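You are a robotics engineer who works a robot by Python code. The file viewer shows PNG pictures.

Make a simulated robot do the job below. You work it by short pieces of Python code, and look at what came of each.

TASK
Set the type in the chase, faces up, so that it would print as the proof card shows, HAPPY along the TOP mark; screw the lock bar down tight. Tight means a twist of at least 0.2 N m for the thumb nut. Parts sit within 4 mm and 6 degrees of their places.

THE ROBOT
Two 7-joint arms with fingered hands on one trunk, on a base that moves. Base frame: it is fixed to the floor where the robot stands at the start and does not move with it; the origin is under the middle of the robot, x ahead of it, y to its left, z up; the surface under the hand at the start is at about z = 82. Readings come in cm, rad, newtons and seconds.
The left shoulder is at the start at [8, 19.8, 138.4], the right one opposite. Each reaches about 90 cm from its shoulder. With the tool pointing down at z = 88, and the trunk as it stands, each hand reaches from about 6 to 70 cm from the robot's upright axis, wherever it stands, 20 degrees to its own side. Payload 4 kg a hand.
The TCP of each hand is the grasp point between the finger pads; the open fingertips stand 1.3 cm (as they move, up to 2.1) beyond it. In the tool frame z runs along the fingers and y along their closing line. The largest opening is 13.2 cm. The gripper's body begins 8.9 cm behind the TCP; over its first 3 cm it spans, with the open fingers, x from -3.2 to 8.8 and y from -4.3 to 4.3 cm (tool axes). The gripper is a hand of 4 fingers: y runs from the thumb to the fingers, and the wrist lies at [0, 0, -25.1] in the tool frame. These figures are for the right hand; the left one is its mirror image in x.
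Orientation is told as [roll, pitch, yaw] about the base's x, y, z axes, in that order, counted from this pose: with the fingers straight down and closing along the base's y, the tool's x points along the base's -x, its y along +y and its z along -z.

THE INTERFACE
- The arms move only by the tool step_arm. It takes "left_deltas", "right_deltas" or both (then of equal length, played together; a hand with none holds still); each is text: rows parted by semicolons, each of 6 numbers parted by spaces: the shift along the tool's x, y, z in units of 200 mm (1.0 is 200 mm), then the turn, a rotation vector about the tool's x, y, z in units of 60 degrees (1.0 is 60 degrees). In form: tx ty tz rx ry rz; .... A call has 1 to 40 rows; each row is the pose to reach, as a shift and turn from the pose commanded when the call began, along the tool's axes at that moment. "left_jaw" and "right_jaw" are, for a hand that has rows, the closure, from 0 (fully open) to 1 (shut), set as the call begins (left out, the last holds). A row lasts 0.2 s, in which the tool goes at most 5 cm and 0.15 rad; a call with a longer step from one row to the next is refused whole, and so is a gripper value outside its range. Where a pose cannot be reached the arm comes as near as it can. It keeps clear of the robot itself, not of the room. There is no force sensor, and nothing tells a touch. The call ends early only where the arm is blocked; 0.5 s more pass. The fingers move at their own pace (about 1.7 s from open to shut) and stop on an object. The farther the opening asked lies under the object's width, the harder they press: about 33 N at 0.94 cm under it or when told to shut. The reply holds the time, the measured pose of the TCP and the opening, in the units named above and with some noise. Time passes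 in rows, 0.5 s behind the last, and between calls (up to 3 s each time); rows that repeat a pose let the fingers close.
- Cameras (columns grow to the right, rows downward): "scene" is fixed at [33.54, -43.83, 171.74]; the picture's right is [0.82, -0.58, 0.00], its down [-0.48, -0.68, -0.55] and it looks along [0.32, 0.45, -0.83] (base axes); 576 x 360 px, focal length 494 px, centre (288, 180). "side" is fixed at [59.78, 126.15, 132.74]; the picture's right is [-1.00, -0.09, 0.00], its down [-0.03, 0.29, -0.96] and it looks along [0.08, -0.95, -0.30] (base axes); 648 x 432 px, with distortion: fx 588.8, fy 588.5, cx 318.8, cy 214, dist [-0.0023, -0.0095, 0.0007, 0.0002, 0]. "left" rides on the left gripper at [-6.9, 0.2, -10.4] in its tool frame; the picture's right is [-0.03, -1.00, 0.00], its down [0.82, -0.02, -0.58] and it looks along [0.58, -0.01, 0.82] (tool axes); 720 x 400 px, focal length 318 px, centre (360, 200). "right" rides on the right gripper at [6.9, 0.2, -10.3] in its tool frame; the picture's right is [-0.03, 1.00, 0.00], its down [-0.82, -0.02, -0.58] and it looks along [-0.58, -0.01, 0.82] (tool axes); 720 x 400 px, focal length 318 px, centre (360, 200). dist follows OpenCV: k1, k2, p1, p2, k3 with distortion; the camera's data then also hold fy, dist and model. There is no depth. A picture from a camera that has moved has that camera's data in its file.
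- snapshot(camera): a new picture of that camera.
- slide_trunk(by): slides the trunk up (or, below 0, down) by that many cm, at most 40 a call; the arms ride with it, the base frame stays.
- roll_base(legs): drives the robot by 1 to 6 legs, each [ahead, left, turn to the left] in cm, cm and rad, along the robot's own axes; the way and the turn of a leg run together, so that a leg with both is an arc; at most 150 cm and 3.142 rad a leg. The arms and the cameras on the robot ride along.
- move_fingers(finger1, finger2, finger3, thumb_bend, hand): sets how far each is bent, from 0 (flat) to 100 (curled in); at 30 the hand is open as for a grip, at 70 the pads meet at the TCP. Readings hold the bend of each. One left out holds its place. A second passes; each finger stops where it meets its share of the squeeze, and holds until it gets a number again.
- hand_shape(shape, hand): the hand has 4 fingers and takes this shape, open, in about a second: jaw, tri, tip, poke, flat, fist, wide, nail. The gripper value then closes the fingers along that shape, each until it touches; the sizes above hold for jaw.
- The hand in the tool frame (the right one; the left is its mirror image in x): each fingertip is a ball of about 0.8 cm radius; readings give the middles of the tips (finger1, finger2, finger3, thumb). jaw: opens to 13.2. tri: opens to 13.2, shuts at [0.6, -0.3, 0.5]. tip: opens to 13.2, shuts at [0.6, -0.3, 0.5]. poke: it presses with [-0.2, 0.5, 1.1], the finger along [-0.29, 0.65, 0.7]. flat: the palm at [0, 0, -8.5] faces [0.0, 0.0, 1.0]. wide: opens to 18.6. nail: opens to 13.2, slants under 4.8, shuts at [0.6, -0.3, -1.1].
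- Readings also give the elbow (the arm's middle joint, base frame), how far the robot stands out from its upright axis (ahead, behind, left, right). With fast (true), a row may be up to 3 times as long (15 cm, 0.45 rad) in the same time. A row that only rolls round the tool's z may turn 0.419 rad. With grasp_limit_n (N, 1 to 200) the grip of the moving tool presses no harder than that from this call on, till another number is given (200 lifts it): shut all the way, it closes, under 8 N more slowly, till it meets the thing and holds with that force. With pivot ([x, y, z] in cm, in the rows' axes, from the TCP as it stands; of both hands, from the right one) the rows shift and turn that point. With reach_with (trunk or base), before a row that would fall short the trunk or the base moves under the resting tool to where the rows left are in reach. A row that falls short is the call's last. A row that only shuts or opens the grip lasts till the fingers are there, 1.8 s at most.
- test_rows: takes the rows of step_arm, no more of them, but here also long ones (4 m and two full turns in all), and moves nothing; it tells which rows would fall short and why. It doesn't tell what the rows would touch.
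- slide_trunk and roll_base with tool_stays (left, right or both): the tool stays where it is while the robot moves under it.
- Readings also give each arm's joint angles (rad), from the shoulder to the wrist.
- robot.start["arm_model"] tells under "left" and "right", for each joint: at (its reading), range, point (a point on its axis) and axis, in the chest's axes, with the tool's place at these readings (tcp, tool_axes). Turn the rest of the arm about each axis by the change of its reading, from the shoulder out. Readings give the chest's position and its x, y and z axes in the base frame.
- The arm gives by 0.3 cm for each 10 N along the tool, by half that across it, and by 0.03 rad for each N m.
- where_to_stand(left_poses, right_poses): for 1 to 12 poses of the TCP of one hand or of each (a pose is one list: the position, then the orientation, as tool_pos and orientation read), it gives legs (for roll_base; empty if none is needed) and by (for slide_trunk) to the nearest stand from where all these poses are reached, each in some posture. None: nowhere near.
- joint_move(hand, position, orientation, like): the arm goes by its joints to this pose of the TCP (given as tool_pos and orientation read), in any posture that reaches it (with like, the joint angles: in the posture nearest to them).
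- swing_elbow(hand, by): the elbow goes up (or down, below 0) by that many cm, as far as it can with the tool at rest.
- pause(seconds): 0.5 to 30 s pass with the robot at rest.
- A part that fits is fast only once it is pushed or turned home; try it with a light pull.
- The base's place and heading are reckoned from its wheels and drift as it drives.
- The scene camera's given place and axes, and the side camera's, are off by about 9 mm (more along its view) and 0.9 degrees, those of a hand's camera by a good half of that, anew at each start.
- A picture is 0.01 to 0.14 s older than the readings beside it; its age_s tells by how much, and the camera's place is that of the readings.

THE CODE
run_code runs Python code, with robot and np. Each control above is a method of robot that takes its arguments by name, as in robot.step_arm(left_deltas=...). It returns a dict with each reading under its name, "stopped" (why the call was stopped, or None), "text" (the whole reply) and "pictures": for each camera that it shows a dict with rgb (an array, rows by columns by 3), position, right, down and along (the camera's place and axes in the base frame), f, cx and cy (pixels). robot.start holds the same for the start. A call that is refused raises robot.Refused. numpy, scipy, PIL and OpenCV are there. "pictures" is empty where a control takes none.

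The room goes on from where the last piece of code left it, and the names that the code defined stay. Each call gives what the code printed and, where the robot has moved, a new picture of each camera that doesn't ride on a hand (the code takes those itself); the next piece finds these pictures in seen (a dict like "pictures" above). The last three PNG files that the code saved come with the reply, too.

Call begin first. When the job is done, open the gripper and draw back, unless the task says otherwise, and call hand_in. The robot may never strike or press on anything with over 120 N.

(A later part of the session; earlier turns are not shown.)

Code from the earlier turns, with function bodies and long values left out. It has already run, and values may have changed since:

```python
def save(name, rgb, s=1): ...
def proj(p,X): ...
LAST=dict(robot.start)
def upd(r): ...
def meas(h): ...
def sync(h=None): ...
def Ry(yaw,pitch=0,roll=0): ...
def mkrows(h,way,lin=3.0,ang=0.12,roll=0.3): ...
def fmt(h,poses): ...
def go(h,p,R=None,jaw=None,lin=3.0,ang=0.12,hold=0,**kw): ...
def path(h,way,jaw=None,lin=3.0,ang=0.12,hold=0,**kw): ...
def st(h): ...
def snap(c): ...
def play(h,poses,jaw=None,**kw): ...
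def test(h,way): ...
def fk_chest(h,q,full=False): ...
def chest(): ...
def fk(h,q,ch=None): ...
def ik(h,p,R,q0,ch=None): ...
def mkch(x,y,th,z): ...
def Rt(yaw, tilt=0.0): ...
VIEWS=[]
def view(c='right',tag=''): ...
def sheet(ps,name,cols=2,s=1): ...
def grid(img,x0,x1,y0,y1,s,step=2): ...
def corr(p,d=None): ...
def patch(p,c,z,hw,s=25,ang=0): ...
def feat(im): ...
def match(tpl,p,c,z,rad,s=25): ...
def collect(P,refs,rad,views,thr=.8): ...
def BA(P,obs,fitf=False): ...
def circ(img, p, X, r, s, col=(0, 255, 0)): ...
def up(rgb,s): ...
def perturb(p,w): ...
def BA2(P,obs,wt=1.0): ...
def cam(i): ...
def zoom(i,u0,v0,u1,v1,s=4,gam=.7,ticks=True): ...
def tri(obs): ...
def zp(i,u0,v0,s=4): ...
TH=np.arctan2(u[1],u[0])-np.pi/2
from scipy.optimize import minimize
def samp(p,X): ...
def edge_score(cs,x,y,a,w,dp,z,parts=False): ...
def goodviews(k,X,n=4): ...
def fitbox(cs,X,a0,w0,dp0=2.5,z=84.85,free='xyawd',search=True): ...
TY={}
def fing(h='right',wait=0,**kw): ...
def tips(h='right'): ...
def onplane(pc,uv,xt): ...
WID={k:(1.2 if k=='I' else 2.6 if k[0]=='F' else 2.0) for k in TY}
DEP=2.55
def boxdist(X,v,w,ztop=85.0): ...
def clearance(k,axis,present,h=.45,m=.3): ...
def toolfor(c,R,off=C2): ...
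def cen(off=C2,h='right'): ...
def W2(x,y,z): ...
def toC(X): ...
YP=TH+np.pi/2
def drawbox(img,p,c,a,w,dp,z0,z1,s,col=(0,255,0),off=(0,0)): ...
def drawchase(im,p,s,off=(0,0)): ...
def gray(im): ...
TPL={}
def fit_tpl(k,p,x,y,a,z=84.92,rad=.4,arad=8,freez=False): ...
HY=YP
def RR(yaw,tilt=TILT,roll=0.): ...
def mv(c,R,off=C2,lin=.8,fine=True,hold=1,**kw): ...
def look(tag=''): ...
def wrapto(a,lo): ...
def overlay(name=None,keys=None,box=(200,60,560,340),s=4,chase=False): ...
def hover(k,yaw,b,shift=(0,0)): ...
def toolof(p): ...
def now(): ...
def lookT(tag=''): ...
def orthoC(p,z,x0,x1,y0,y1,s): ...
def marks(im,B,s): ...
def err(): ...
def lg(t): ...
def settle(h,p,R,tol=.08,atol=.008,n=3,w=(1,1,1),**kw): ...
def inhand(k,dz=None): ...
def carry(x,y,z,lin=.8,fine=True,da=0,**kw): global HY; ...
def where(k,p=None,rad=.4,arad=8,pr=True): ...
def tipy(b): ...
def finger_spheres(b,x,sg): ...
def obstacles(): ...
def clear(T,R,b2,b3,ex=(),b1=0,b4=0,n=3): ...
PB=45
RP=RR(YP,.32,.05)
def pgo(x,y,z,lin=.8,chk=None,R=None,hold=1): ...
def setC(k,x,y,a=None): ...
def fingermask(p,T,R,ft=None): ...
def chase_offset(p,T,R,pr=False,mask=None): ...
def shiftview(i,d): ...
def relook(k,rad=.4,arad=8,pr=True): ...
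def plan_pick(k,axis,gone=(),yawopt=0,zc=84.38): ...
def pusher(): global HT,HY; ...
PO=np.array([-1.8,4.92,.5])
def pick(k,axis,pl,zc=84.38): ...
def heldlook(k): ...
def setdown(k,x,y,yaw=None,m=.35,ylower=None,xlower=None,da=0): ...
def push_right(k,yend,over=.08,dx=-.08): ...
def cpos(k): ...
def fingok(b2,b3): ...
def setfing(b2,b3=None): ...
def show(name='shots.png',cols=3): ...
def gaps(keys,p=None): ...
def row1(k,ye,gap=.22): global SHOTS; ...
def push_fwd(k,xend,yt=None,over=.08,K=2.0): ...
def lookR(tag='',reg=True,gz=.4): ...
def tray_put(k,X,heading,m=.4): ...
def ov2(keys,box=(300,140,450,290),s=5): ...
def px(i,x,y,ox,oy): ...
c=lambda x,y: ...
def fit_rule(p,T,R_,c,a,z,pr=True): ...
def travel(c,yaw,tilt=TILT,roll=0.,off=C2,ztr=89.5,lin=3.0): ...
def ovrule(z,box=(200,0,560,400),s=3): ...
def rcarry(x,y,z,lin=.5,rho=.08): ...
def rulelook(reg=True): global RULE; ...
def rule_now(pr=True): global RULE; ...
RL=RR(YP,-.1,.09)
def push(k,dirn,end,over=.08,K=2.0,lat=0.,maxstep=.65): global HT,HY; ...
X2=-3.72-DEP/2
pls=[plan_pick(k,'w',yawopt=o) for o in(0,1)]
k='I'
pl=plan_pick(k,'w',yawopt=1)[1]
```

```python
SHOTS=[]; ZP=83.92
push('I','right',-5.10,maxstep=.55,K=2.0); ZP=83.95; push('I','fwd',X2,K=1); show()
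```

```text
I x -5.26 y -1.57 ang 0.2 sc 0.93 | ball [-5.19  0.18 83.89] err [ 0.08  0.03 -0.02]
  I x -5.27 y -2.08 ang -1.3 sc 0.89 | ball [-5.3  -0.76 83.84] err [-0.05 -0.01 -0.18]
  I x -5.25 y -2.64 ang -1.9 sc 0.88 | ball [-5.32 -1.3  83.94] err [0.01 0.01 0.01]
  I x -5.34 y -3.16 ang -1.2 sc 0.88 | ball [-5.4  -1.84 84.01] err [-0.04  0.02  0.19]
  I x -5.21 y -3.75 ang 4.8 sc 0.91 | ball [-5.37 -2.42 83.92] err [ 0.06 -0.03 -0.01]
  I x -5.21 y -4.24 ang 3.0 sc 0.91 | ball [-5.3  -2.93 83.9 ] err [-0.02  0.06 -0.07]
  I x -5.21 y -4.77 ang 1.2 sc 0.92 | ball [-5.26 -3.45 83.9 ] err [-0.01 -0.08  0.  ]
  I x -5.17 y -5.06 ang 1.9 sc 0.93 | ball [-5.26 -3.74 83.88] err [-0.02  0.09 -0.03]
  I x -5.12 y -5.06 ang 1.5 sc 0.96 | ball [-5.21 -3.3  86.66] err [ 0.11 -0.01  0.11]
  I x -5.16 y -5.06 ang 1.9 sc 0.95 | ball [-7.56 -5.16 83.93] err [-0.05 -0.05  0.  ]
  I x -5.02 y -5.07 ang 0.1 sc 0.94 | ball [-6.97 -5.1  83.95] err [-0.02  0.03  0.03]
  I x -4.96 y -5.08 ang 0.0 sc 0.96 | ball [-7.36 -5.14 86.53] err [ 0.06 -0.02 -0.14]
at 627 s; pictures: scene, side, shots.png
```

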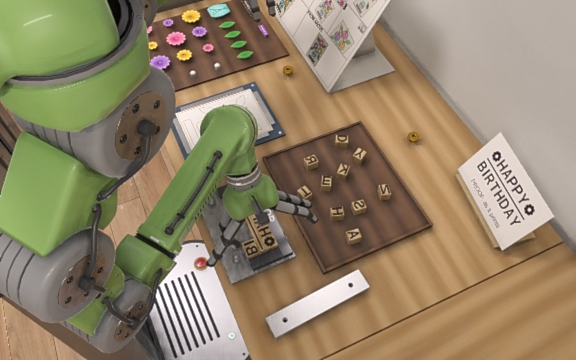

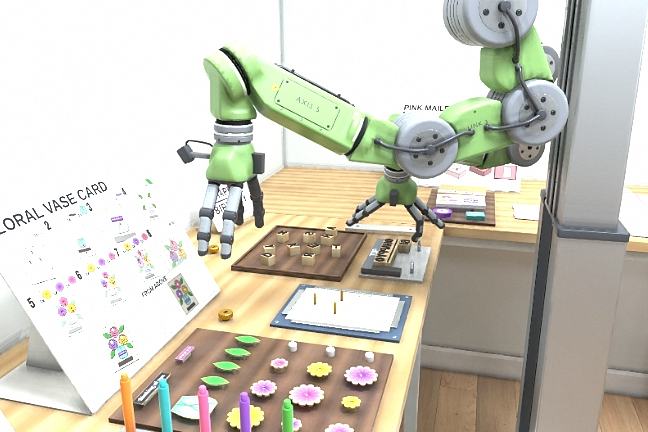

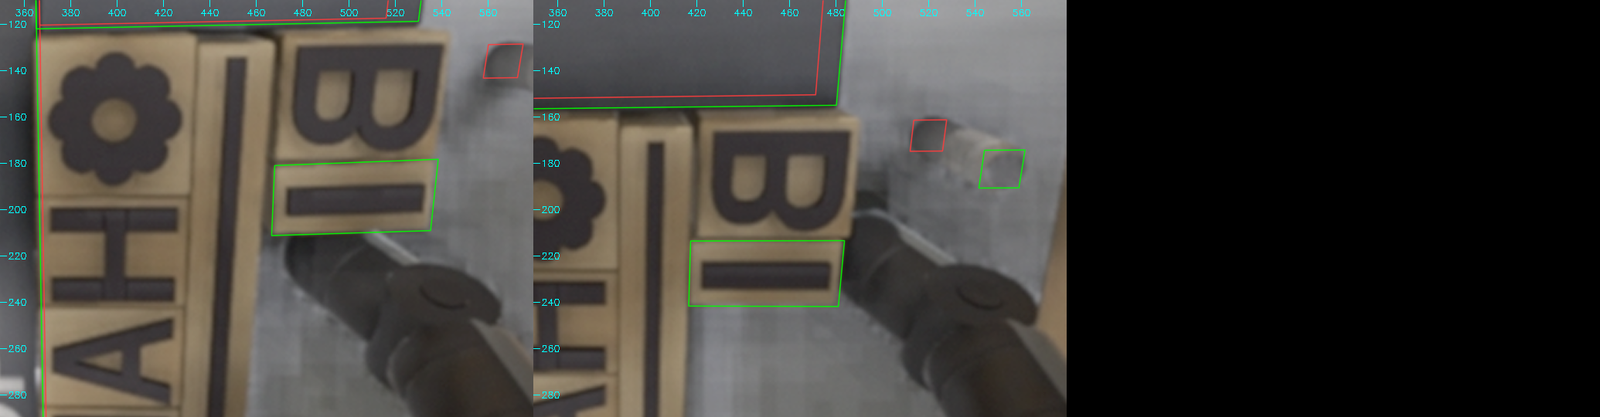

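```python
SHOTS=[]
push('B','fwd',X2,K=0,lat=.68)
def row2(k,ye,side='right',gap=.33,ys=None):
    global SHOTS
    pl=plan_pick(k,'d')[1]; print(k,pl)
    if pl['cl'][0]<.15: raise RuntimeError('tight pick')
    pick(k,'d',pl); sg=1 if side=='right' else -1
    setdown(k,-8.33,ye+sg*gap if ys is None else ys,m=.3); push(k,'fwd',X2); push(k,side,ye)
row2('R',-3.49); gaps(['B','I','R']); show()
```

```text
B x -5.10 y -6.71 ang -0.8 sc 0.96 | ball [-7.5  -6.07 83.99] err [-0.03  0.03  0.09]
  B x -5.00 y -6.71 ang -1.2 sc 0.96 | ball [-6.93 -6.11 83.96] err [ 0.02 -0.1  -0.01]
  B x -4.99 y -6.70 ang -1.6 sc 0.98 | ball [-7.41 -5.98 86.54] err [-0.03  0.11 -0.15]
R {'yaw': np.float64(1.39), 'b': 59.7, 'm': 0.4, 'sx': 0, 'sy': 0, 'cl': (1.05, 'Y1')}
Traceback (most recent call last):
  File "code64", line 10, in <module>
    row2('R',-3.49); gaps(['B','I','R']); show()
    ~~~~^^^^^^^^^^^
  File "code64", line 8, in row2
    pick(k,'d',pl); sg=1 if side=='right' else -1
    ~~~~^^^^^^^^^^
  File "code36", line 20, in pick
    setfing(pl['b']); travel(tgt(86.5),yaw)
    ~~~~~~~^^^^^^^^^
  File "code38", line 11, in setfing
    raise RuntimeError('fingers not at the expected place %s'%tips()[1:3])
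RuntimeError: fingers not at the expected place [[-1.81  2.62  0.47]
 [-1.86 -2.76  0.5 ]]
at 646 s; pictures: scene, side
```

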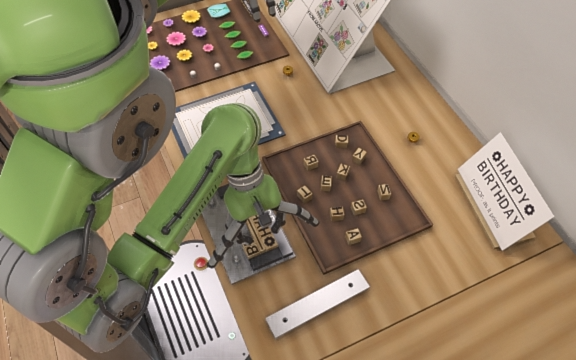

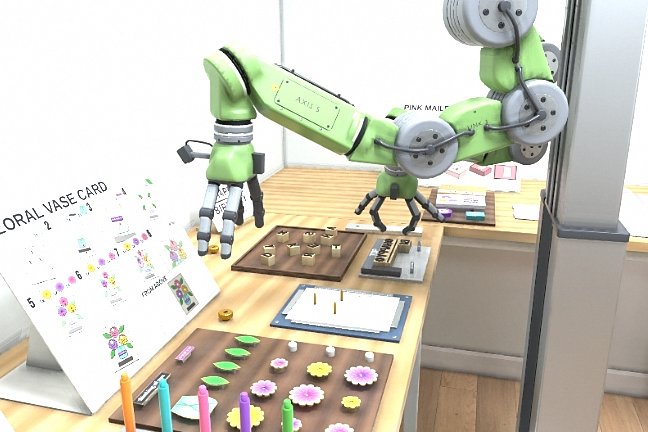

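```python
def setfing(b2,b3=None):
    b3=b2 if b3 is None else b3
    if fingok(b2,b3) and abs(LAST['right_bend'][1]-b2)<1.1: return
    for rep in range(4):
        if rep and b3>0: fing(finger2=b2+2.5,finger3=b3+2.5,wait=.5)
        fing(finger2=b2,finger3=b3)
        for i in range(6 if rep==0 else 3):
            if fingok(b2,b3): return
            upd(robot.pause(seconds=.6))
    raise RuntimeError('fingers not at the expected place %s'%tips()[1:3])
SHOTS=[]; row2('R',-3.49); gaps(['B','I','R']); show()
```

```text
R {'yaw': np.float64(1.39), 'b': 59.7, 'm': 0.4, 'sx': 0, 'sy': 0, 'cl': (1.05, 'Y1')}
  pick R pic offset [-0.03  0.09] dang 0.1 sc 0.96 hand err [0.03 0.02] z 86.46
  pick R pic offset [ 0.08 -0.08] dang 0.2 sc 0.96 hand err [ 0.07 -0.  ] z 86.20
  pick R pic offset [ 0.07 -0.07] dang 0.1 sc 0.95 hand err [-0.09 -0.07] z 84.47
  closed [[-1.75, 1.91, 0.59], [-1.8, -1.94, 0.6]] dz 0.45
inhand R Q [-1.61 -0.01  0.08] da -90.5 score 0.952 at [14.71  7.65 88.56] -0.5
  clearance at set-down [(0.29, 'rule'), (0.63, 'I'), (1.16, 'A2')]
  held R [-8.32 -3.09 88.19] ang 0.2 sc 0.95 err [ 0.01  0.06 -0.03]
  held R [-8.39 -3.2  87.54] ang 0.1 sc 0.95 err [-0.06 -0.04  0.11]
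  held R [-8.28 -3.16 85.38] ang -0.0 sc 0.95 err [ 0.05 -0.   -0.06]
  held R [-8.32 -3.2  84.96] ang 0.1 sc 0.95 err [ 0.01 -0.04 -0.03]
  R at x -8.31 y -3.19 ang -0.1 score 0.95
  R x -8.31 y -3.17 ang -0.5 sc 0.95 | ball [-10.68  -3.16  83.94] err [ 0.    0.02 -0.  ]
  R x -7.65 y -3.18 ang -1.2 sc 0.95 | ball [-9.73 -3.16 83.91] err [-0.04  0.02 -0.09]
  R x -6.97 y -3.19 ang -1.0 sc 0.95 | ball [-9.05 -3.2  83.94] err [ 0.03 -0.02 -0.01]
  R x -6.27 y -3.25 ang -1.1 sc 0.95 | ball [-8.35 -3.26 83.99] err [ 0.05 -0.03  0.15]
  R x -5.62 y -3.27 ang -1.0 sc 0.96 | ball [-7.7  -3.29 83.93] err [-0.01  0.   -0.03]
  R x -4.96 y -3.27 ang -0.6 sc 0.96 | ball [-6.99 -3.26 83.97] err [-0.05  0.04  0.02]
  R x -4.96 y -3.28 ang -0.2 sc 0.97 | ball [-7.48 -3.26 86.63] err [-0.05 -0.02  0.1 ]
  R x -5.03 y -3.27 ang -0.1 sc 0.96 | ball [-5.09 -1.2  83.99] err [-0.14 -0.02  0.06]
  R x -4.99 y -3.44 ang -0.3 sc 0.95 | ball [-4.87 -1.74 83.94] err [0.16 0.06 0.  ]
  R x -4.96 y -3.45 ang -0.3 sc 0.96 | ball [-4.91 -1.3  86.54] err [ 0.   -0.01 -0.11]
B -4.97 -6.67 -1.5 (0.97)  | I -4.99 -5.04 -0.1 (0.98)  | R -4.96 -3.44 -0.4 (0.96)
at 688 s; pictures: scene, side, shots.png
```

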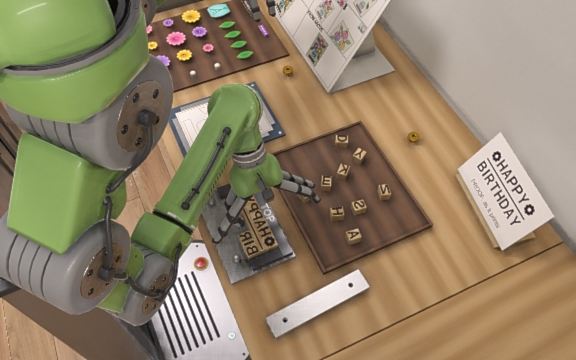

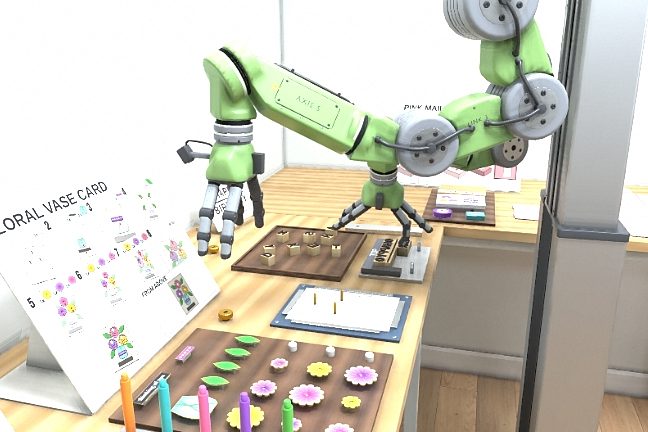

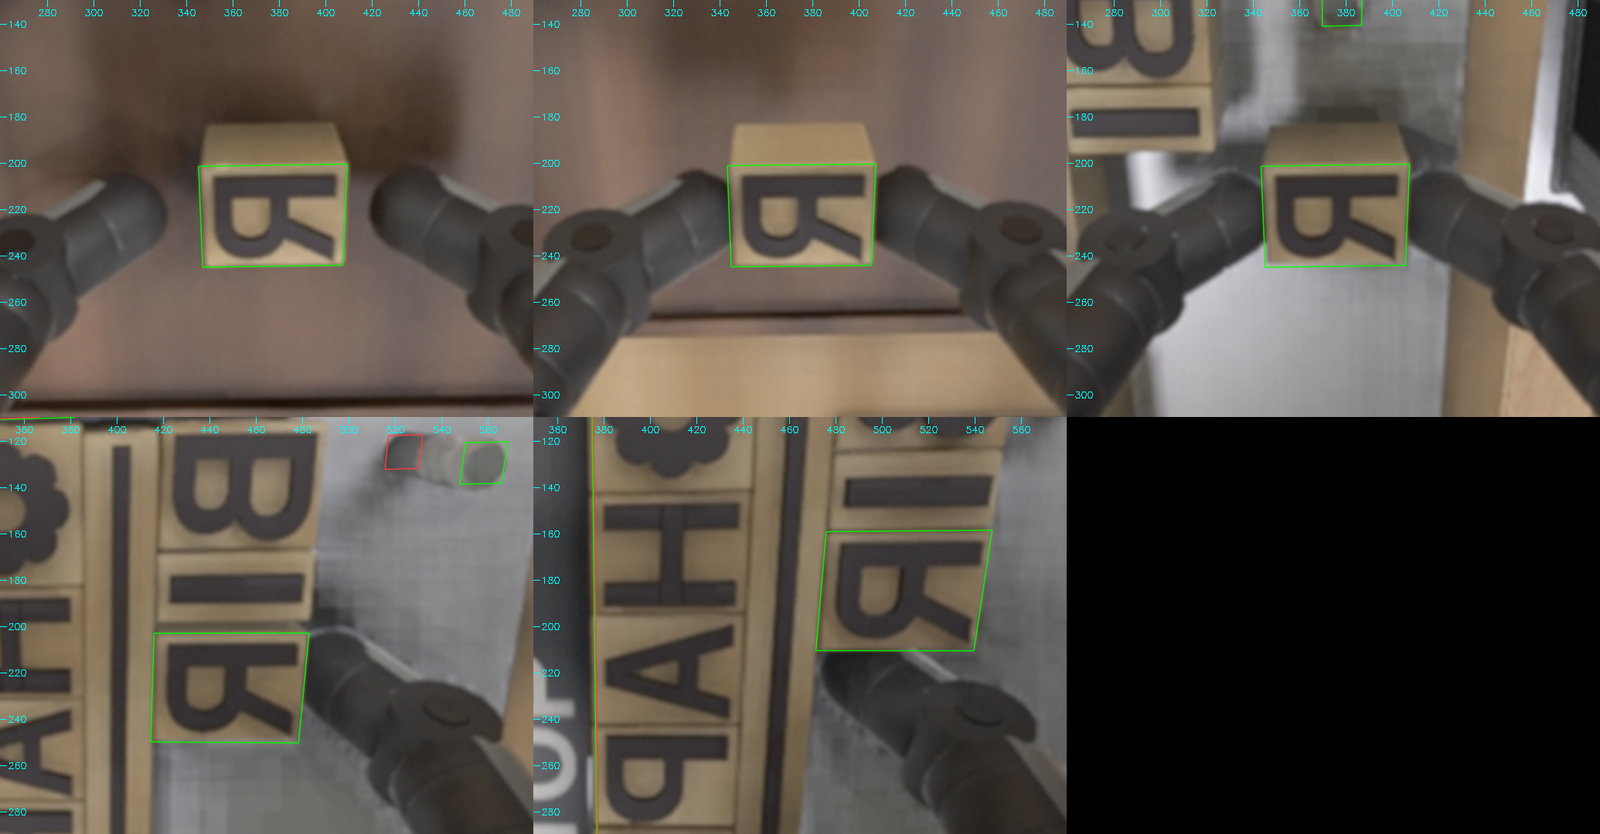

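```python
SHOTS=[]; row2('T',-1.47); gaps(['I','R','T']); show('s1.png')
SHOTS=[]; k='Y1'; pl=plan_pick(k,'d')[1]; print(pl); pick(k,'d',pl); setdown(k,-8.33,4.2,m=.3); push(k,'fwd',X2); show()
```

```text
T {'yaw': np.float64(0.039), 'b': 59.7, 'm': 0.4, 'sx': 0, 'sy': 0, 'cl': (1.62, 'H1')}
  pick T pic offset [0.03 0.11] dang -0.5 sc 0.97 hand err [ 0.08 -0.04] z 86.51
  pick T pic offset [-0.05  0.04] dang -0.1 sc 0.97 hand err [-0.02  0.  ] z 86.28
  pick T pic offset [0.04 0.13] dang 0.4 sc 0.96 hand err [-0.02  0.01] z 84.36
  closed [[-1.75, 1.99, 0.51], [-1.7, -1.89, 0.48]] dz 0.56
inhand T Q [-1.69  0.03 -0.04] da -89.5 score 0.959 at [ 9.87  1.03 88.57] -77.4
  clearance at set-down [(0.18, 'rule'), (0.46, 'R'), (1.08, 'A2')]
  held T [-8.34 -1.14 88.22] ang -0.5 sc 0.98 err [-0.01  0.    0.04]
  held T [-8.3  -1.17 87.5 ] ang 0.1 sc 0.98 err [ 0.03 -0.03  0.  ]
  held T [-8.36 -1.1  85.45] ang 0.1 sc 0.98 err [-0.03  0.04  0.1 ]
  held T [-8.3  -1.2  84.96] ang -0.0 sc 0.98 err [ 0.03 -0.06 -0.03]
  T at x -8.27 y -1.17 ang 1.1 score 0.97
  T x -8.29 y -1.15 ang -0.0 sc 0.95 | ball [-10.69  -1.18  83.92] err [-0.03  0.02 -0.07]
  T x -7.59 y -1.18 ang 0.0 sc 0.96 | ball [-9.67 -1.26 83.95] err [ 0.   -0.11  0.01]
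  T x -6.89 y -1.19 ang 0.9 sc 0.95 | ball [-8.99 -1.26 83.94] err [ 0.03 -0.01 -0.02]
  T x -6.16 y -1.18 ang -0.7 sc 0.95 | ball [-8.27 -1.18 83.88] err [ 0.07  0.04 -0.19]
  T x -5.57 y -1.16 ang -0.8 sc 0.95 | ball [-7.68 -1.14 83.95] err [-0.07  0.06  0.  ]
  T x -5.00 y -1.19 ang -1.3 sc 0.95 | ball [-6.96 -1.14 83.98] err [-0.02  0.    0.09]
  T x -5.00 y -1.21 ang -1.3 sc 0.98 | ball [-7.45 -1.17 86.64] err [-0.04 -0.03  0.1 ]
  T x -5.07 y -1.21 ang -1.1 sc 0.95 | ball [-5.06  0.83 83.92] err [-0.04 -0.03 -0.08]
  T x -5.04 y -1.46 ang -0.3 sc 0.94 | ball [-4.96  0.25 83.96] err [ 0.1   0.03 -0.02]
  T x -5.11 y -1.47 ang -0.5 sc 0.97 | ball [-5.14  0.76 86.62] err [-0.14  0.04  0.02]
I -5.11 -5.05 -0.3 (0.96)  | R -5.06 -3.45 -0.5 (0.98)  | T -5.11 -1.47 -0.6 (0.97)
{'yaw': np.float64(-1.22), 'b': 59.7, 'm': 0.4, 'sx': -0.3, 'sy': 0.1, 'cl': (0.23, 'K')}
  pick Y1 pic offset [-0.12  0.06] dang 0.1 sc 0.97 hand err [0.1  0.07] z 86.52
  pick Y1 pic offset [-0.1  -0.01] dang 0.3 sc 0.97 hand err [-0.03  0.04] z 86.26
  pick Y1 pic offset [-0.06  0.  ] dang 0.3 sc 0.95 hand err [-0.   -0.06] z 84.42
  closed [[-1.75, 1.92, 0.64], [-1.74, -1.83, 0.63]] dz 0.50
inhand Y1 Q [-1.36 -0.02  0.09] da -89.3 score 0.944 at [25.04  4.69 88.61] -148.7
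  clearance at set-down [(0.24, 'rule'), (1.13, 'Y2'), (1.14, 'F1')]
  held Y1 [-8.2   3.91 88.22] ang -0.7 sc 0.96 err [ 0.13 -0.28  0.05]
  held Y1 [-8.34  4.26 87.5 ] ang 0.4 sc 0.96 err [-0.    0.06 -0.03]
  held Y1 [-8.38  4.22 85.42] ang 0.9 sc 0.97 err [-0.04  0.03  0.04]
  held Y1 [-8.26  4.18 84.99] ang -0.0 sc 0.96 err [ 0.07 -0.02  0.04]
  Y1 at x -8.24 y 4.21 ang 0.0 score 0.98
  Y1 x -8.29 y 4.22 ang -0.3 sc 0.96 | ball [-10.76   4.18  83.95] err [-0.14 -0.04  0.01]
  Y1 x -7.55 y 4.21 ang 0.0 sc 0.94 | ball [-9.63  4.2  83.94] err [ 0.05 -0.03 -0.02]
  Y1 x -6.93 y 4.19 ang -1.7 sc 0.94 | ball [-9.    4.26 83.95] err [-0.03  0.05 -0.01]
  Y1 x -6.25 y 4.12 ang -1.7 sc 0.95 | ball [-8.32  4.2  83.95] err [ 0.02 -0.05 -0.  ]
  Y1 x -5.61 y 4.09 ang -2.8 sc 0.95 | ball [-7.69  4.14 83.95] err [-0.01  0.   -0.02]
  Y1 x -4.98 y 4.01 ang 0.4 sc 0.95 | ball [-6.95  4.06 83.96] err [0.02 0.03 0.01]
  Y1 x -4.95 y 4.00 ang 0.6 sc 0.98 | ball [-7.42  4.04 86.64] err [-0.02 -0.03  0.07]
at 777 s; pictures: scene, side, s1.png, shots.png
```

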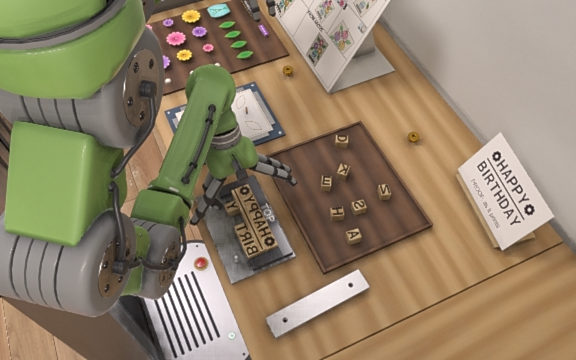

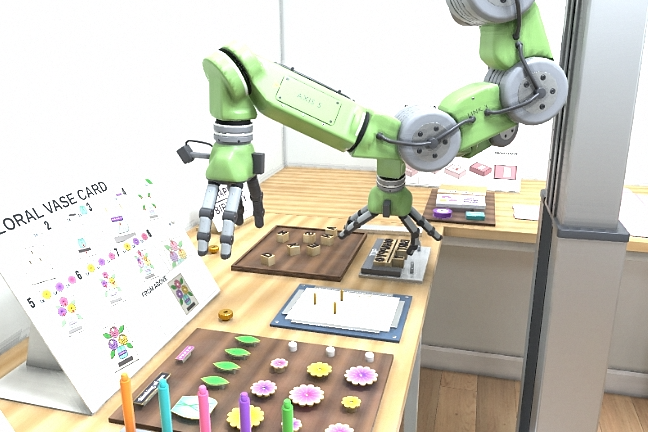

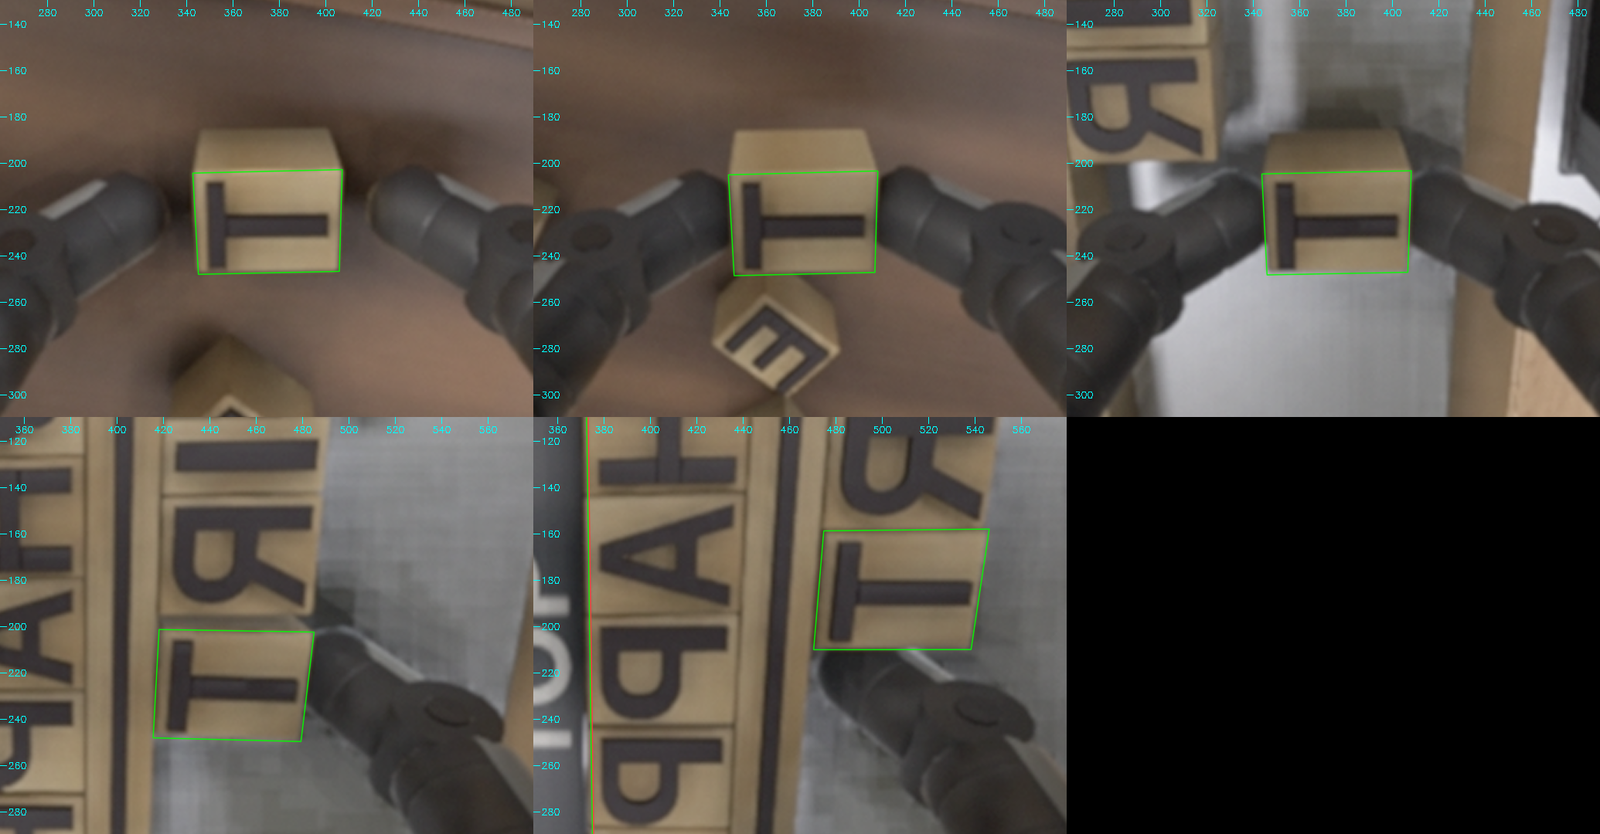

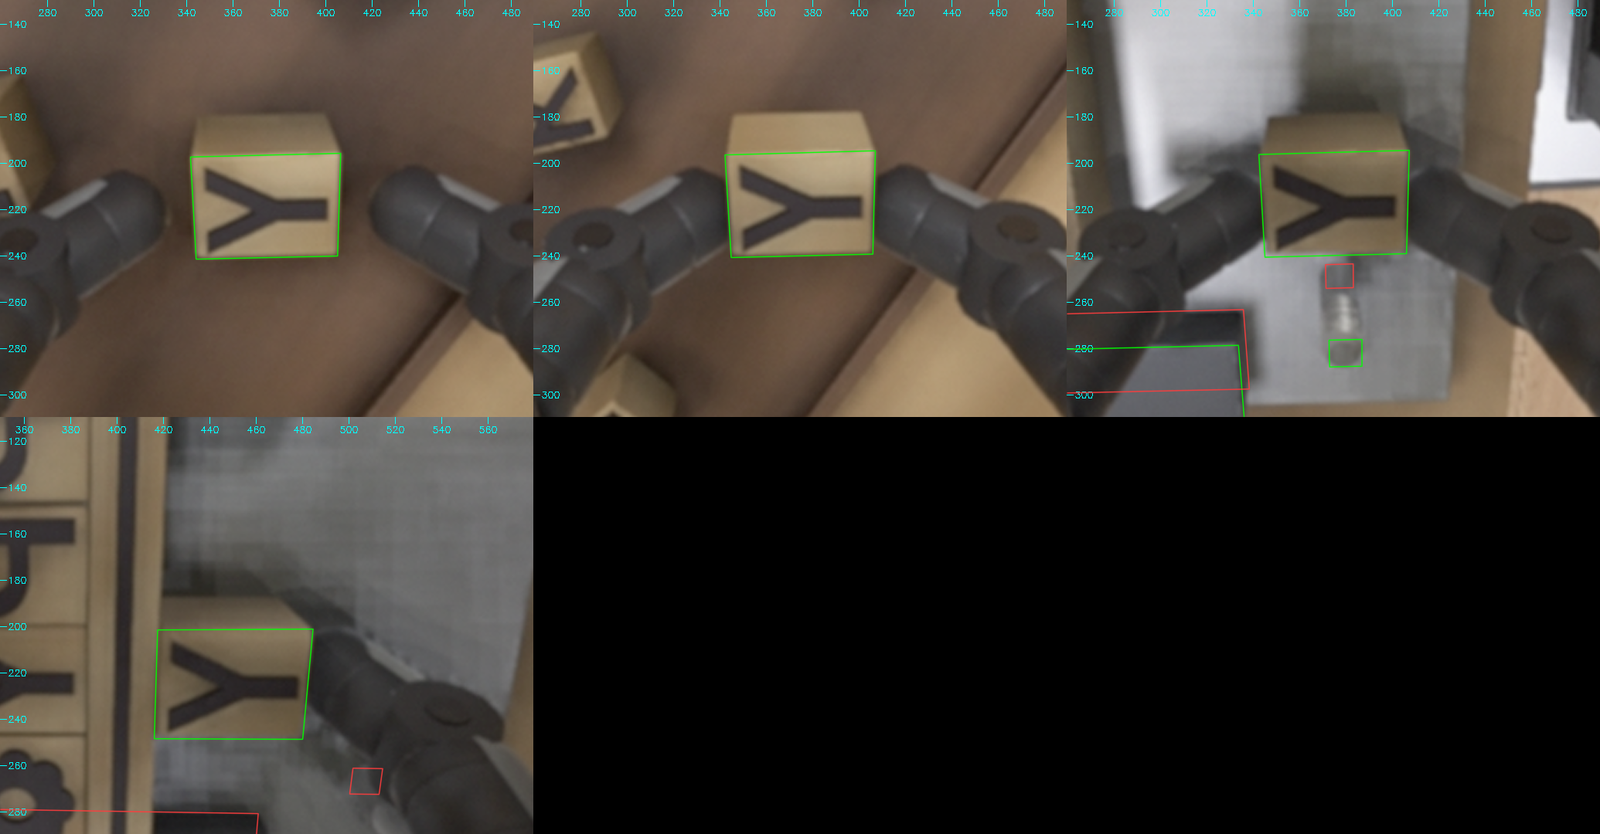

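```python
SHOTS=[]
print(test('right',[(toolfor(W2(-5,1.9,86.5),RL,PO),RL),(toolfor(W2(-5,5,ZP),RL,PO),RL)]), clear(toolfor(W2(-5,1.9,ZP),RL,PO),RL,PB,0), clear(toolfor(W2(-5,5,ZP),RL,PO),RL,PB,0))
pgo(-5,1.9,87.5,lin=1.5); pgo(-5,1.9,87.5,R=RL)
push('Y1','left',6.70); show(); save('a.png',VIEWS[-1]['rgb'],2)
```

```text
every row is in reach
right fingertips at the last pose, as now bent (base frame): [[47.7, 1.3, 85.0], [54.0, 4.0, 83.9], [68.7, 1.1, 87.1], [67.7, -2.3, 86.5]] [(0.17, 'plate'), (0.3, 'Y1'), (0.44, 'rule')] [(-0.87, 'Y1'), (0.17, 'plate'), (0.44, 'rule')]
  Y1 x -4.94 y 3.99 ang 0.9 sc 0.73 | ball [-4.92  1.8  83.96] err [ 0.05 -0.09 -0.04]
  Y1 x -4.99 y 4.81 ang 1.5 sc 0.70 | ball [-4.96  2.89 83.92] err [-0.02  0.02 -0.02]
Traceback (most recent call last):
  File "code67", line 5, in <module>
    push('Y1','left',6.70); show(); save('a.png',VIEWS[-1]['rgb'],2)
    ~~~~^^^^^^^^^^^^^^^^^^
  File "code59", line 21, in push
    if s<.8 or abs(a)>12 or (b[:2]-c)@u+hu+.76>.32: raise RuntimeError('push went wrong')
                                                    ^^^^^^^^^^^^^^^^^^^^^^^^^^^^^^^^^^^^^
RuntimeError: push went wrong
at 784 s; pictures: scene, side
```

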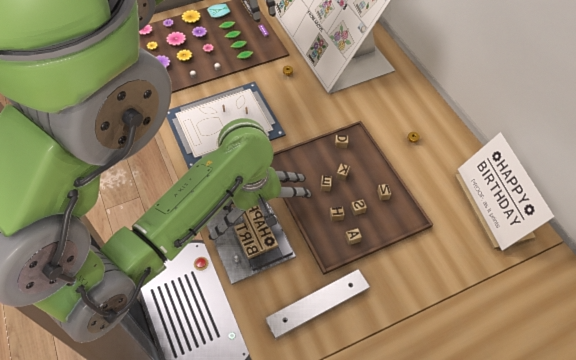

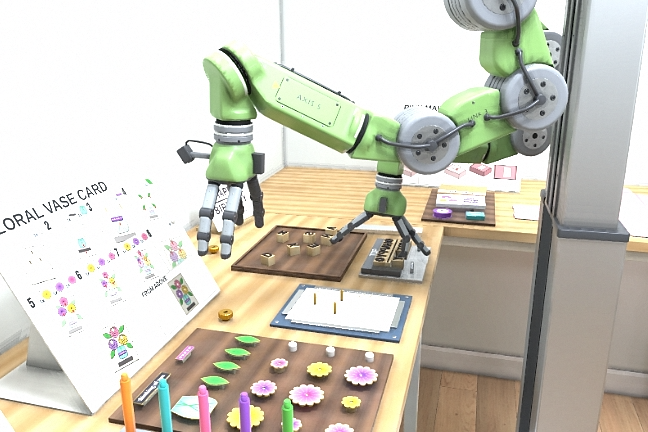

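```python
setC('Y1',-4.99,4.81,1.5); save('a.png',overlay(None,['Y1','T'],(340,110,640,340),5,chase=True))
```

```text
at 784 s; pictures: a.png
```

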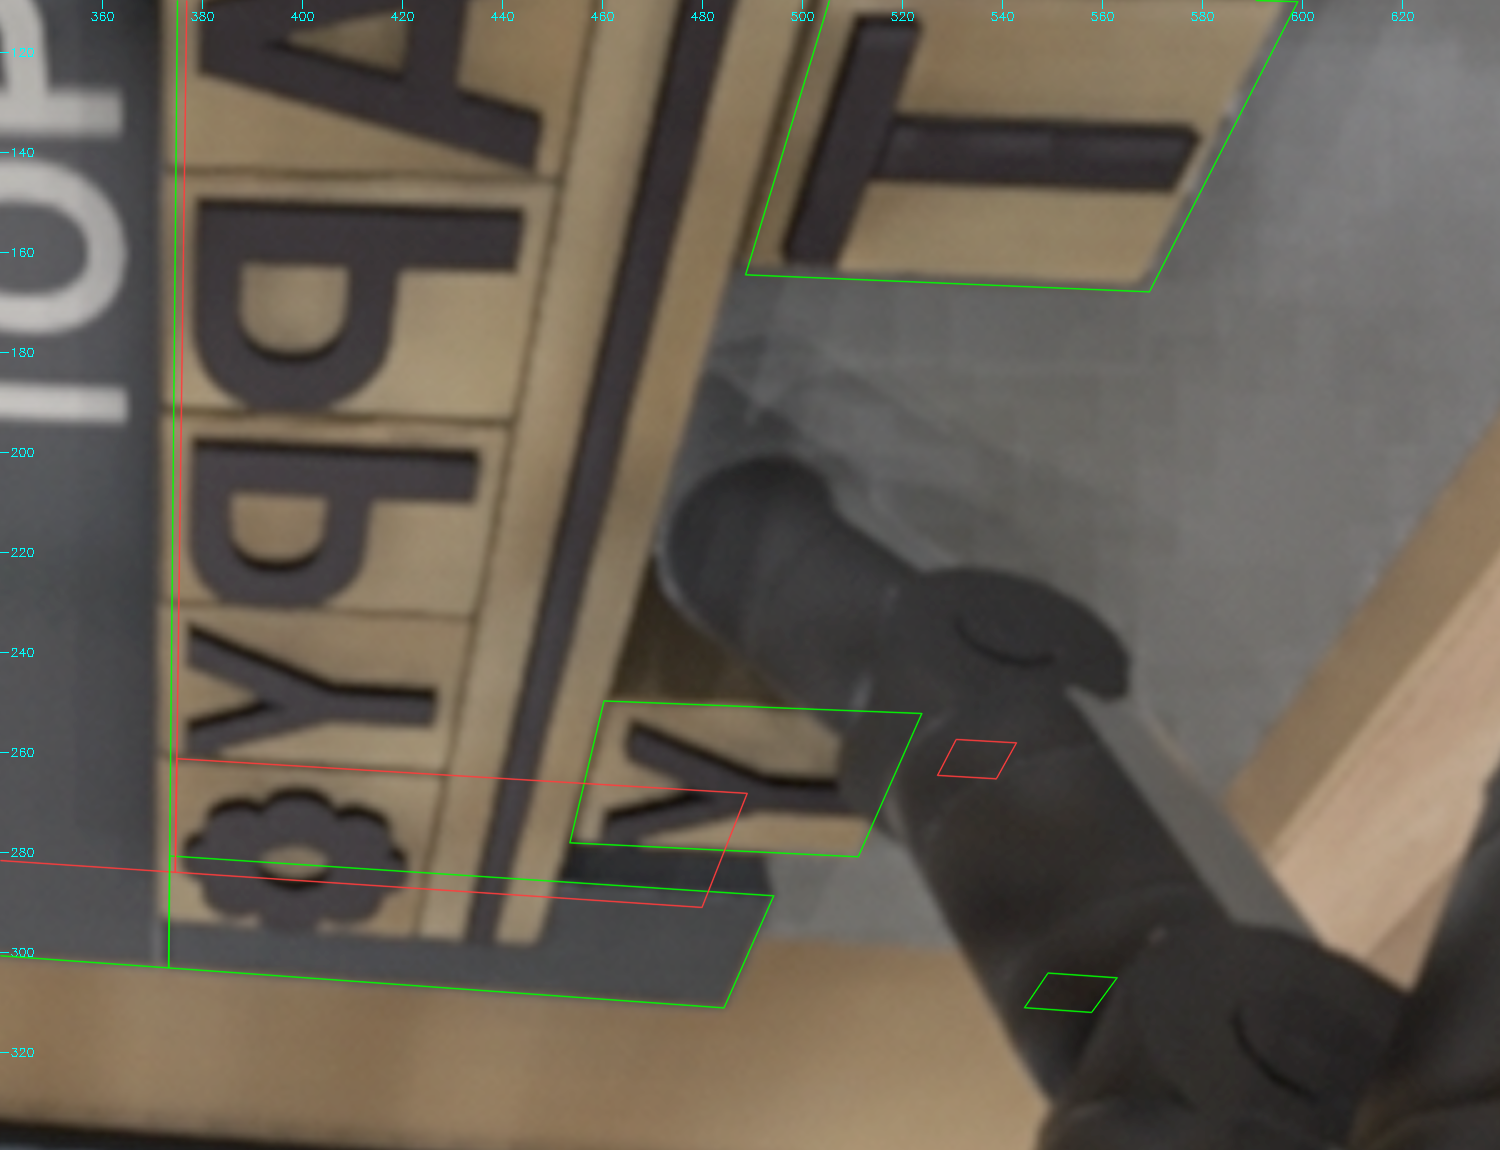

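```python
OCC=[None]
def fit_tpl(k,p,x,y,a,z=84.92,rad=.4,arad=8,freez=False):
    n=60; A,Bq=np.meshgrid(-np.arange(-n,n+1)/40,-np.arange(-n,n+1)/40,indexing='ij')
    m=(abs(A)<DEP/2-.03)&(abs(Bq)<WID[k]/2-.03); m[1::2]=False; m[:,1::2]=False
    if OCC[0]==k: m&=(A>-.45)
    t=feat(TPL[k])[m]; t=(t-t.mean())/t.std(); A=A[m]; Bq=Bq[m]
    ps=p if isinstance(p,list) else [p]
    def sc(u):
        zz=u[3] if len(u)>3 else z
        X=np.stack([u[0]+A*np.cos(u[2])-Bq*np.sin(u[2]),u[1]+A*np.sin(u[2])+Bq*np.cos(u[2]),np.full_like(A,zz)],-1); S=0
        for q in ps:
            g=samp(q,X); S+=((g-g.mean())*t).mean()/(g.std()+1e-6)
        return S/len(ps)
    g=np.arange(-rad,rad+1e-6,.1)
    u0=max(([x+i,y+j,a+np.radians(da)] for i in g for j in g for da in np.arange(-arad,arad+1,4)),key=sc)
    if freez: u0=u0+[z]
    u0=np.array(u0); s=minimize(lambda u:-sc(u),u0,method='Nelder-Mead',options=dict(initial_simplex=np.vstack([u0,u0+.04*np.eye(len(u0))]),xatol=.002,fatol=1e-5))
    return s.x,-s.fun
OCC[0]='Y1'; k='Y1'; (x,y,a,s),b=relook(k)
for yb in(3.5,4.1,4.6,4.9):
    pgo(b[0]-np.clip(2*np.radians(a),-.2,.2)*(yb-b[1]),yb,ZP,R=RL,lin=.3); setC(k,x,min(y+yb-b[1],6.7)); (x,y,a,s),b=relook(k)
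    if s<.8 or abs(a)>10: break
save('a.png',overlay(None,['Y1'],(340,110,640,340),5,chase=True))
```

```text
Y1 x -5.02 y 4.79 ang 2.4 sc 0.85 | ball [-4.96  2.89 83.91] err [-0.    0.   -0.01]
  Y1 x -5.03 y 5.40 ang 2.8 sc 0.85 | ball [-4.99  3.51 83.9 ] err [ 0.02 -0.01 -0.14]
  Y1 x -4.99 y 6.00 ang 1.3 sc 0.85 | ball [-5.01  4.15 83.99] err [0.03 0.02 0.08]
  Y1 x -5.01 y 6.55 ang 1.5 sc 0.86 | ball [-5.    4.68 83.99] err [0.03 0.06 0.07]
  Y1 x -5.04 y 6.67 ang 1.6 sc 0.86 | ball [-5.06  4.83 83.97] err [-0.04 -0.04  0.04]
at 787 s; pictures: scene, side, a.png
```

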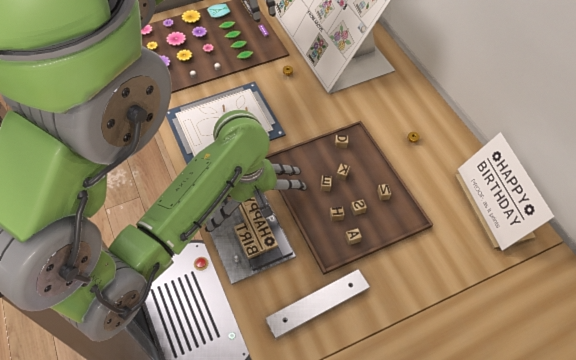

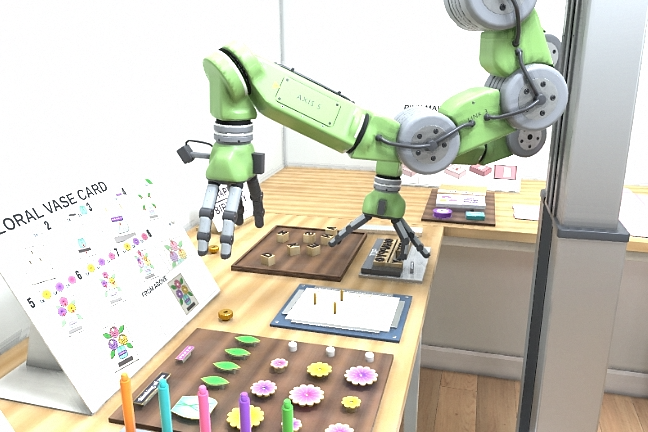

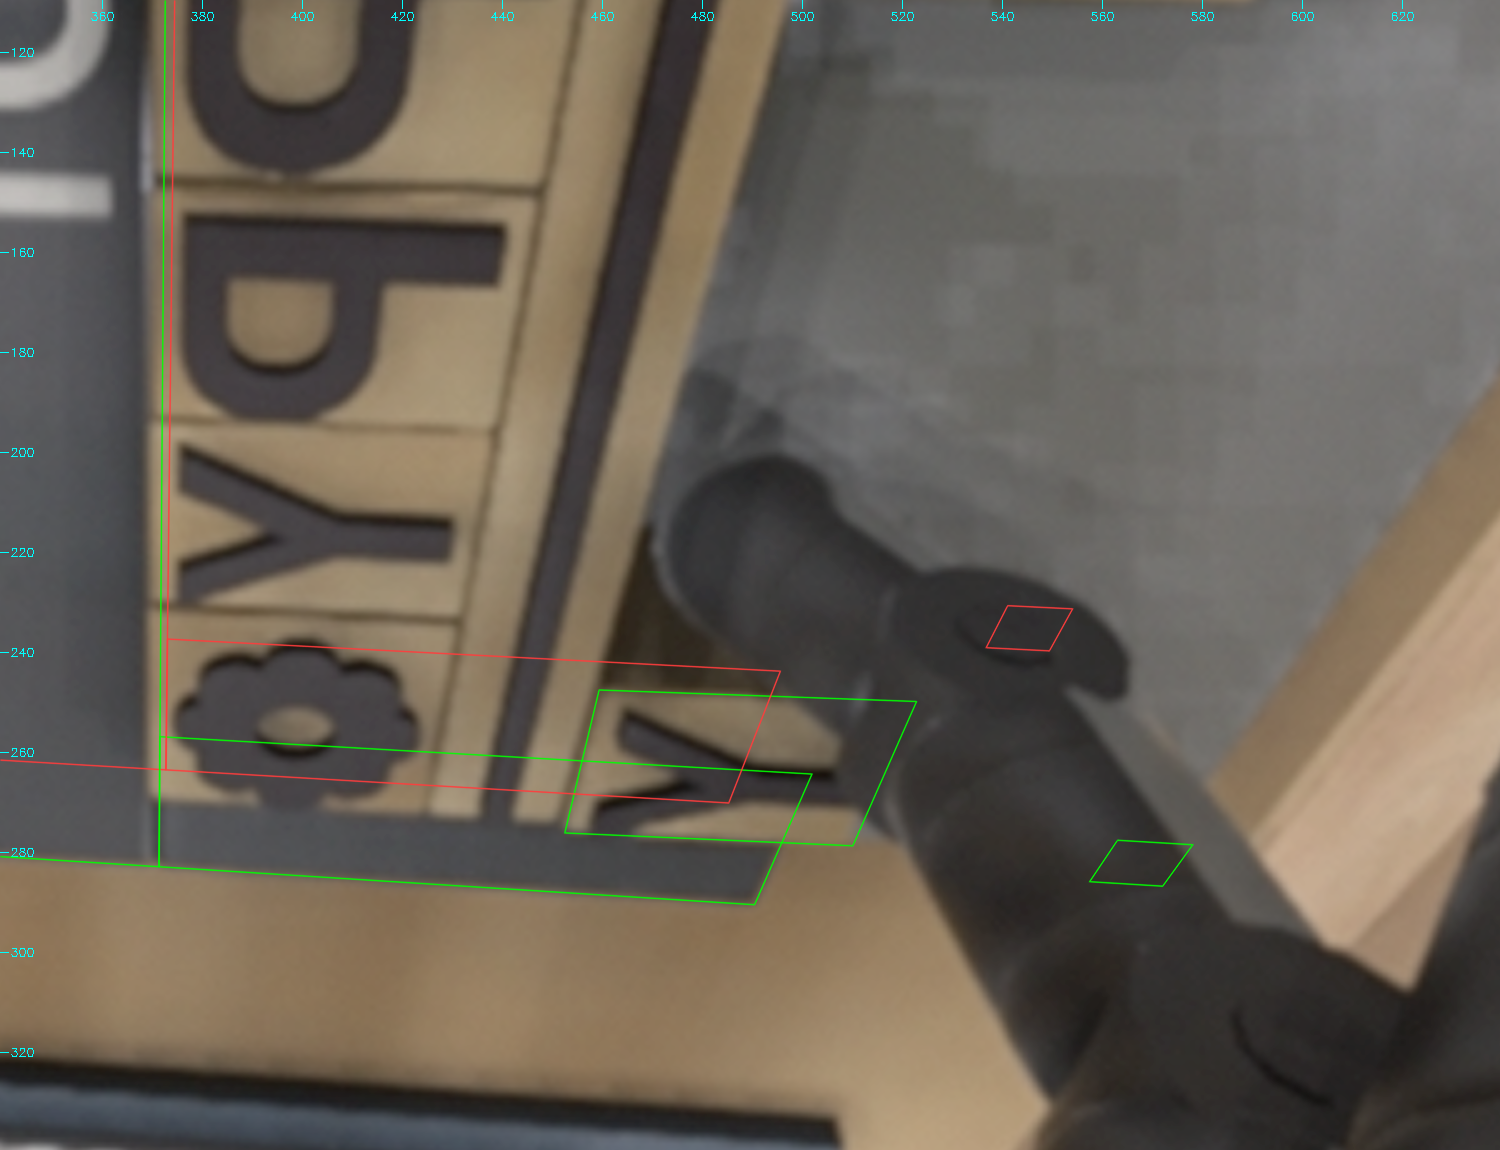

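```python
pgo(b[0],b[1]+.12,ZP,R=RL,lin=.3); relook(k); pgo(b[0]-.05,b[1]-.4,ZP,R=RL); pgo(b[0]-.05,b[1]-.4,87,R=RL,lin=1.5); OCC[0]=None; HT=-.1
def push(k,dirn,end,over=.08,K=2.0,lat=0.,maxstep=.65,gap0=.35):
    global HY,HT
    setfing(PB,0); R=RL if dirn=='left' else RP; rb=.87 if dirn=='left' else .76
    u={'fwd':np.array([1.,0]),'right':np.array([0,-1.]),'left':np.array([0,1.])}[dirn]; v=np.array([-u[1],u[0]]); hu=(DEP if dirn=='fwd' else WID[k])/2
    send=end*(u.sum())
    P_=lambda q,z,**kw:pgo(q[0],q[1],z,R=R,**kw)
    c=np.array(cpos(k)); tl=-.1 if dirn=='left' else .32
    if abs(HY-YP)>.3 or abs(HT-tl)>.2: travel(W2(*(c-(hu+1.1)*u),87.4),YP,tilt=tl,roll=.05,off=PO,ztr=87.4,lin=1.5)
    HY,HT=YP,tl; OCC[0]=k if dirn=='left' else None
    P_(c-(hu+rb+gap0)*u,86.5,lin=1.5); (x,y,a,s),b=relook(k,pr=False); c=np.array([x,y])
    q=lambda gap:c-(hu+rb+gap)*u+(lat-np.radians(a)*(hu+.5))*v
    P_(q(gap0),86.3); P_(q(gap0),ZP,chk=[]); (x,y,a,s),b=relook(k); c=np.array([x,y])
    b=q(0); P_(b,ZP,lin=.3); sb=send-hu-rb+over
    for i in range(12):
        rem=sb-b[:2]@u
        if rem<.04: break
        ds=rem if rem<maxstep+.15 else min(maxstep,rem/2); phi=np.clip(K*np.radians(a),-.2,.2)
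        P_(b[:2]+ds*u+ds*phi*v,ZP,lin=.3); c=c+min(ds,send-c@u)*u; setC(k,*c); (x,y,a,s),b=relook(k); c=np.array([x,y])
        if s<.75 or abs(a)>12 or (b[:2]-c)@u+hu+rb>.32: raise RuntimeError('push went wrong')
        if ds==rem: break
    SHOTS.append(overlay(None,[k],(350,110,580,290),3,chase=True))
    bb=b[:2]-min(.45,gap0+.1)*u-(.05*np.array([1,0]) if dirn!='fwd' else 0); P_(bb,ZP); P_(bb,86.6,lin=1.5); OCC[0]=None; return relook(k)[0]
SHOTS=[]; row2('A1',4.70,'left',gap=.36); gaps(['T','A1','Y1']); show()
```

```text
Y1 x -5.05 y 6.67 ang 1.5 sc 0.86 | ball [-5.07  4.84 83.96] err [ 0.   -0.08 -0.  ]
A1 {'yaw': np.float64(1.263), 'b': 59.7, 'm': 0.4, 'sx': 0, 'sy': 0, 'cl': (3.66, 'S')}
  pick A1 pic offset [-0.    0.03] dang -0.6 sc 0.97 hand err [-0.07  0.15] z 86.52
  pick A1 pic offset [-0.1  -0.02] dang -0.8 sc 0.96 hand err [-0.07 -0.11] z 86.25
  pick A1 pic offset [-0.04 -0.02] dang -1.0 sc 0.97 hand err [0.08 0.09] z 84.44
  closed [[-1.78, 1.68, 0.53], [-1.86, -1.84, 0.59]] dz 0.48
inhand A1 Q [-1.79 -0.14  0.01] da -92.6 score 0.956 at [ 14.41 -11.8   88.45] -10.0
  clearance at set-down [(0.34, 'Y1'), (0.34, 'rule'), (1.27, 'Y2')]
  held A1 [-8.18  4.28 88.21] ang 0.5 sc 0.96 err [ 0.14 -0.09  0.04]
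  held A1 [-8.4   4.43 87.49] ang 0.0 sc 0.96 err [-0.06  0.09 -0.02]
  held A1 [-8.28  4.43 85.41] ang -0.2 sc 0.95 err [0.04 0.1  0.  ]
  held A1 [-8.22  4.29 85.02] ang -0.2 sc 0.95 err [ 0.1  -0.05  0.11]
  A1 at x -8.26 y 4.25 ang 1.7 score 0.96
  A1 x -8.33 y 4.25 ang 1.3 sc 0.92 | ball [-10.63   4.27  83.92] err [ 0.11  0.04 -0.07]
  A1 x -7.76 y 4.26 ang 1.2 sc 0.93 | ball [-9.84  4.12 83.99] err [-0.13 -0.12  0.1 ]
  A1 x -7.09 y 4.30 ang 1.1 sc 0.93 | ball [-9.17  4.16 83.94] err [ 0.01 -0.01 -0.02]
  A1 x -6.42 y 4.33 ang 2.1 sc 0.93 | ball [-8.5   4.2  83.92] err [ 0.02  0.01 -0.05]
  A1 x -5.68 y 4.38 ang 1.4 sc 0.94 | ball [-7.76  4.26 84.03] err [0.11 0.05 0.17]
  A1 x -5.37 y 4.41 ang 0.6 sc 0.94 | ball [-7.44  4.27 83.92] err [-0.09 -0.03 -0.1 ]
  A1 x -4.93 y 4.41 ang -0.4 sc 0.95 | ball [-6.91  4.22 83.98] err [ 0.04 -0.07  0.05]
  A1 x -4.99 y 4.41 ang -0.6 sc 0.96 | ball [-7.39  4.33 86.61] err [-0.03  0.11 -0.  ]
  A1 x -4.97 y 4.38 ang -2.2 sc 0.90 | ball [-4.9   2.15 83.91] err [ 0.07  0.01 -0.11]
  A1 x -4.95 y 4.71 ang 0.7 sc 0.92 | ball [-5.01  2.97 83.88] err [-0.02  0.04 -0.18]
  A1 x -4.99 y 4.71 ang 0.9 sc 0.66 | ball [-5.1   2.5  86.58] err [-0.04 -0.03 -0.01]
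T -5.01 -1.48 -0.5 (0.97)  | A1 -4.99 4.71 0.8 (0.66)  | Y1 -5.01 6.67 0.9 (0.89)
at 832 s; pictures: scene, side, shots.png
```

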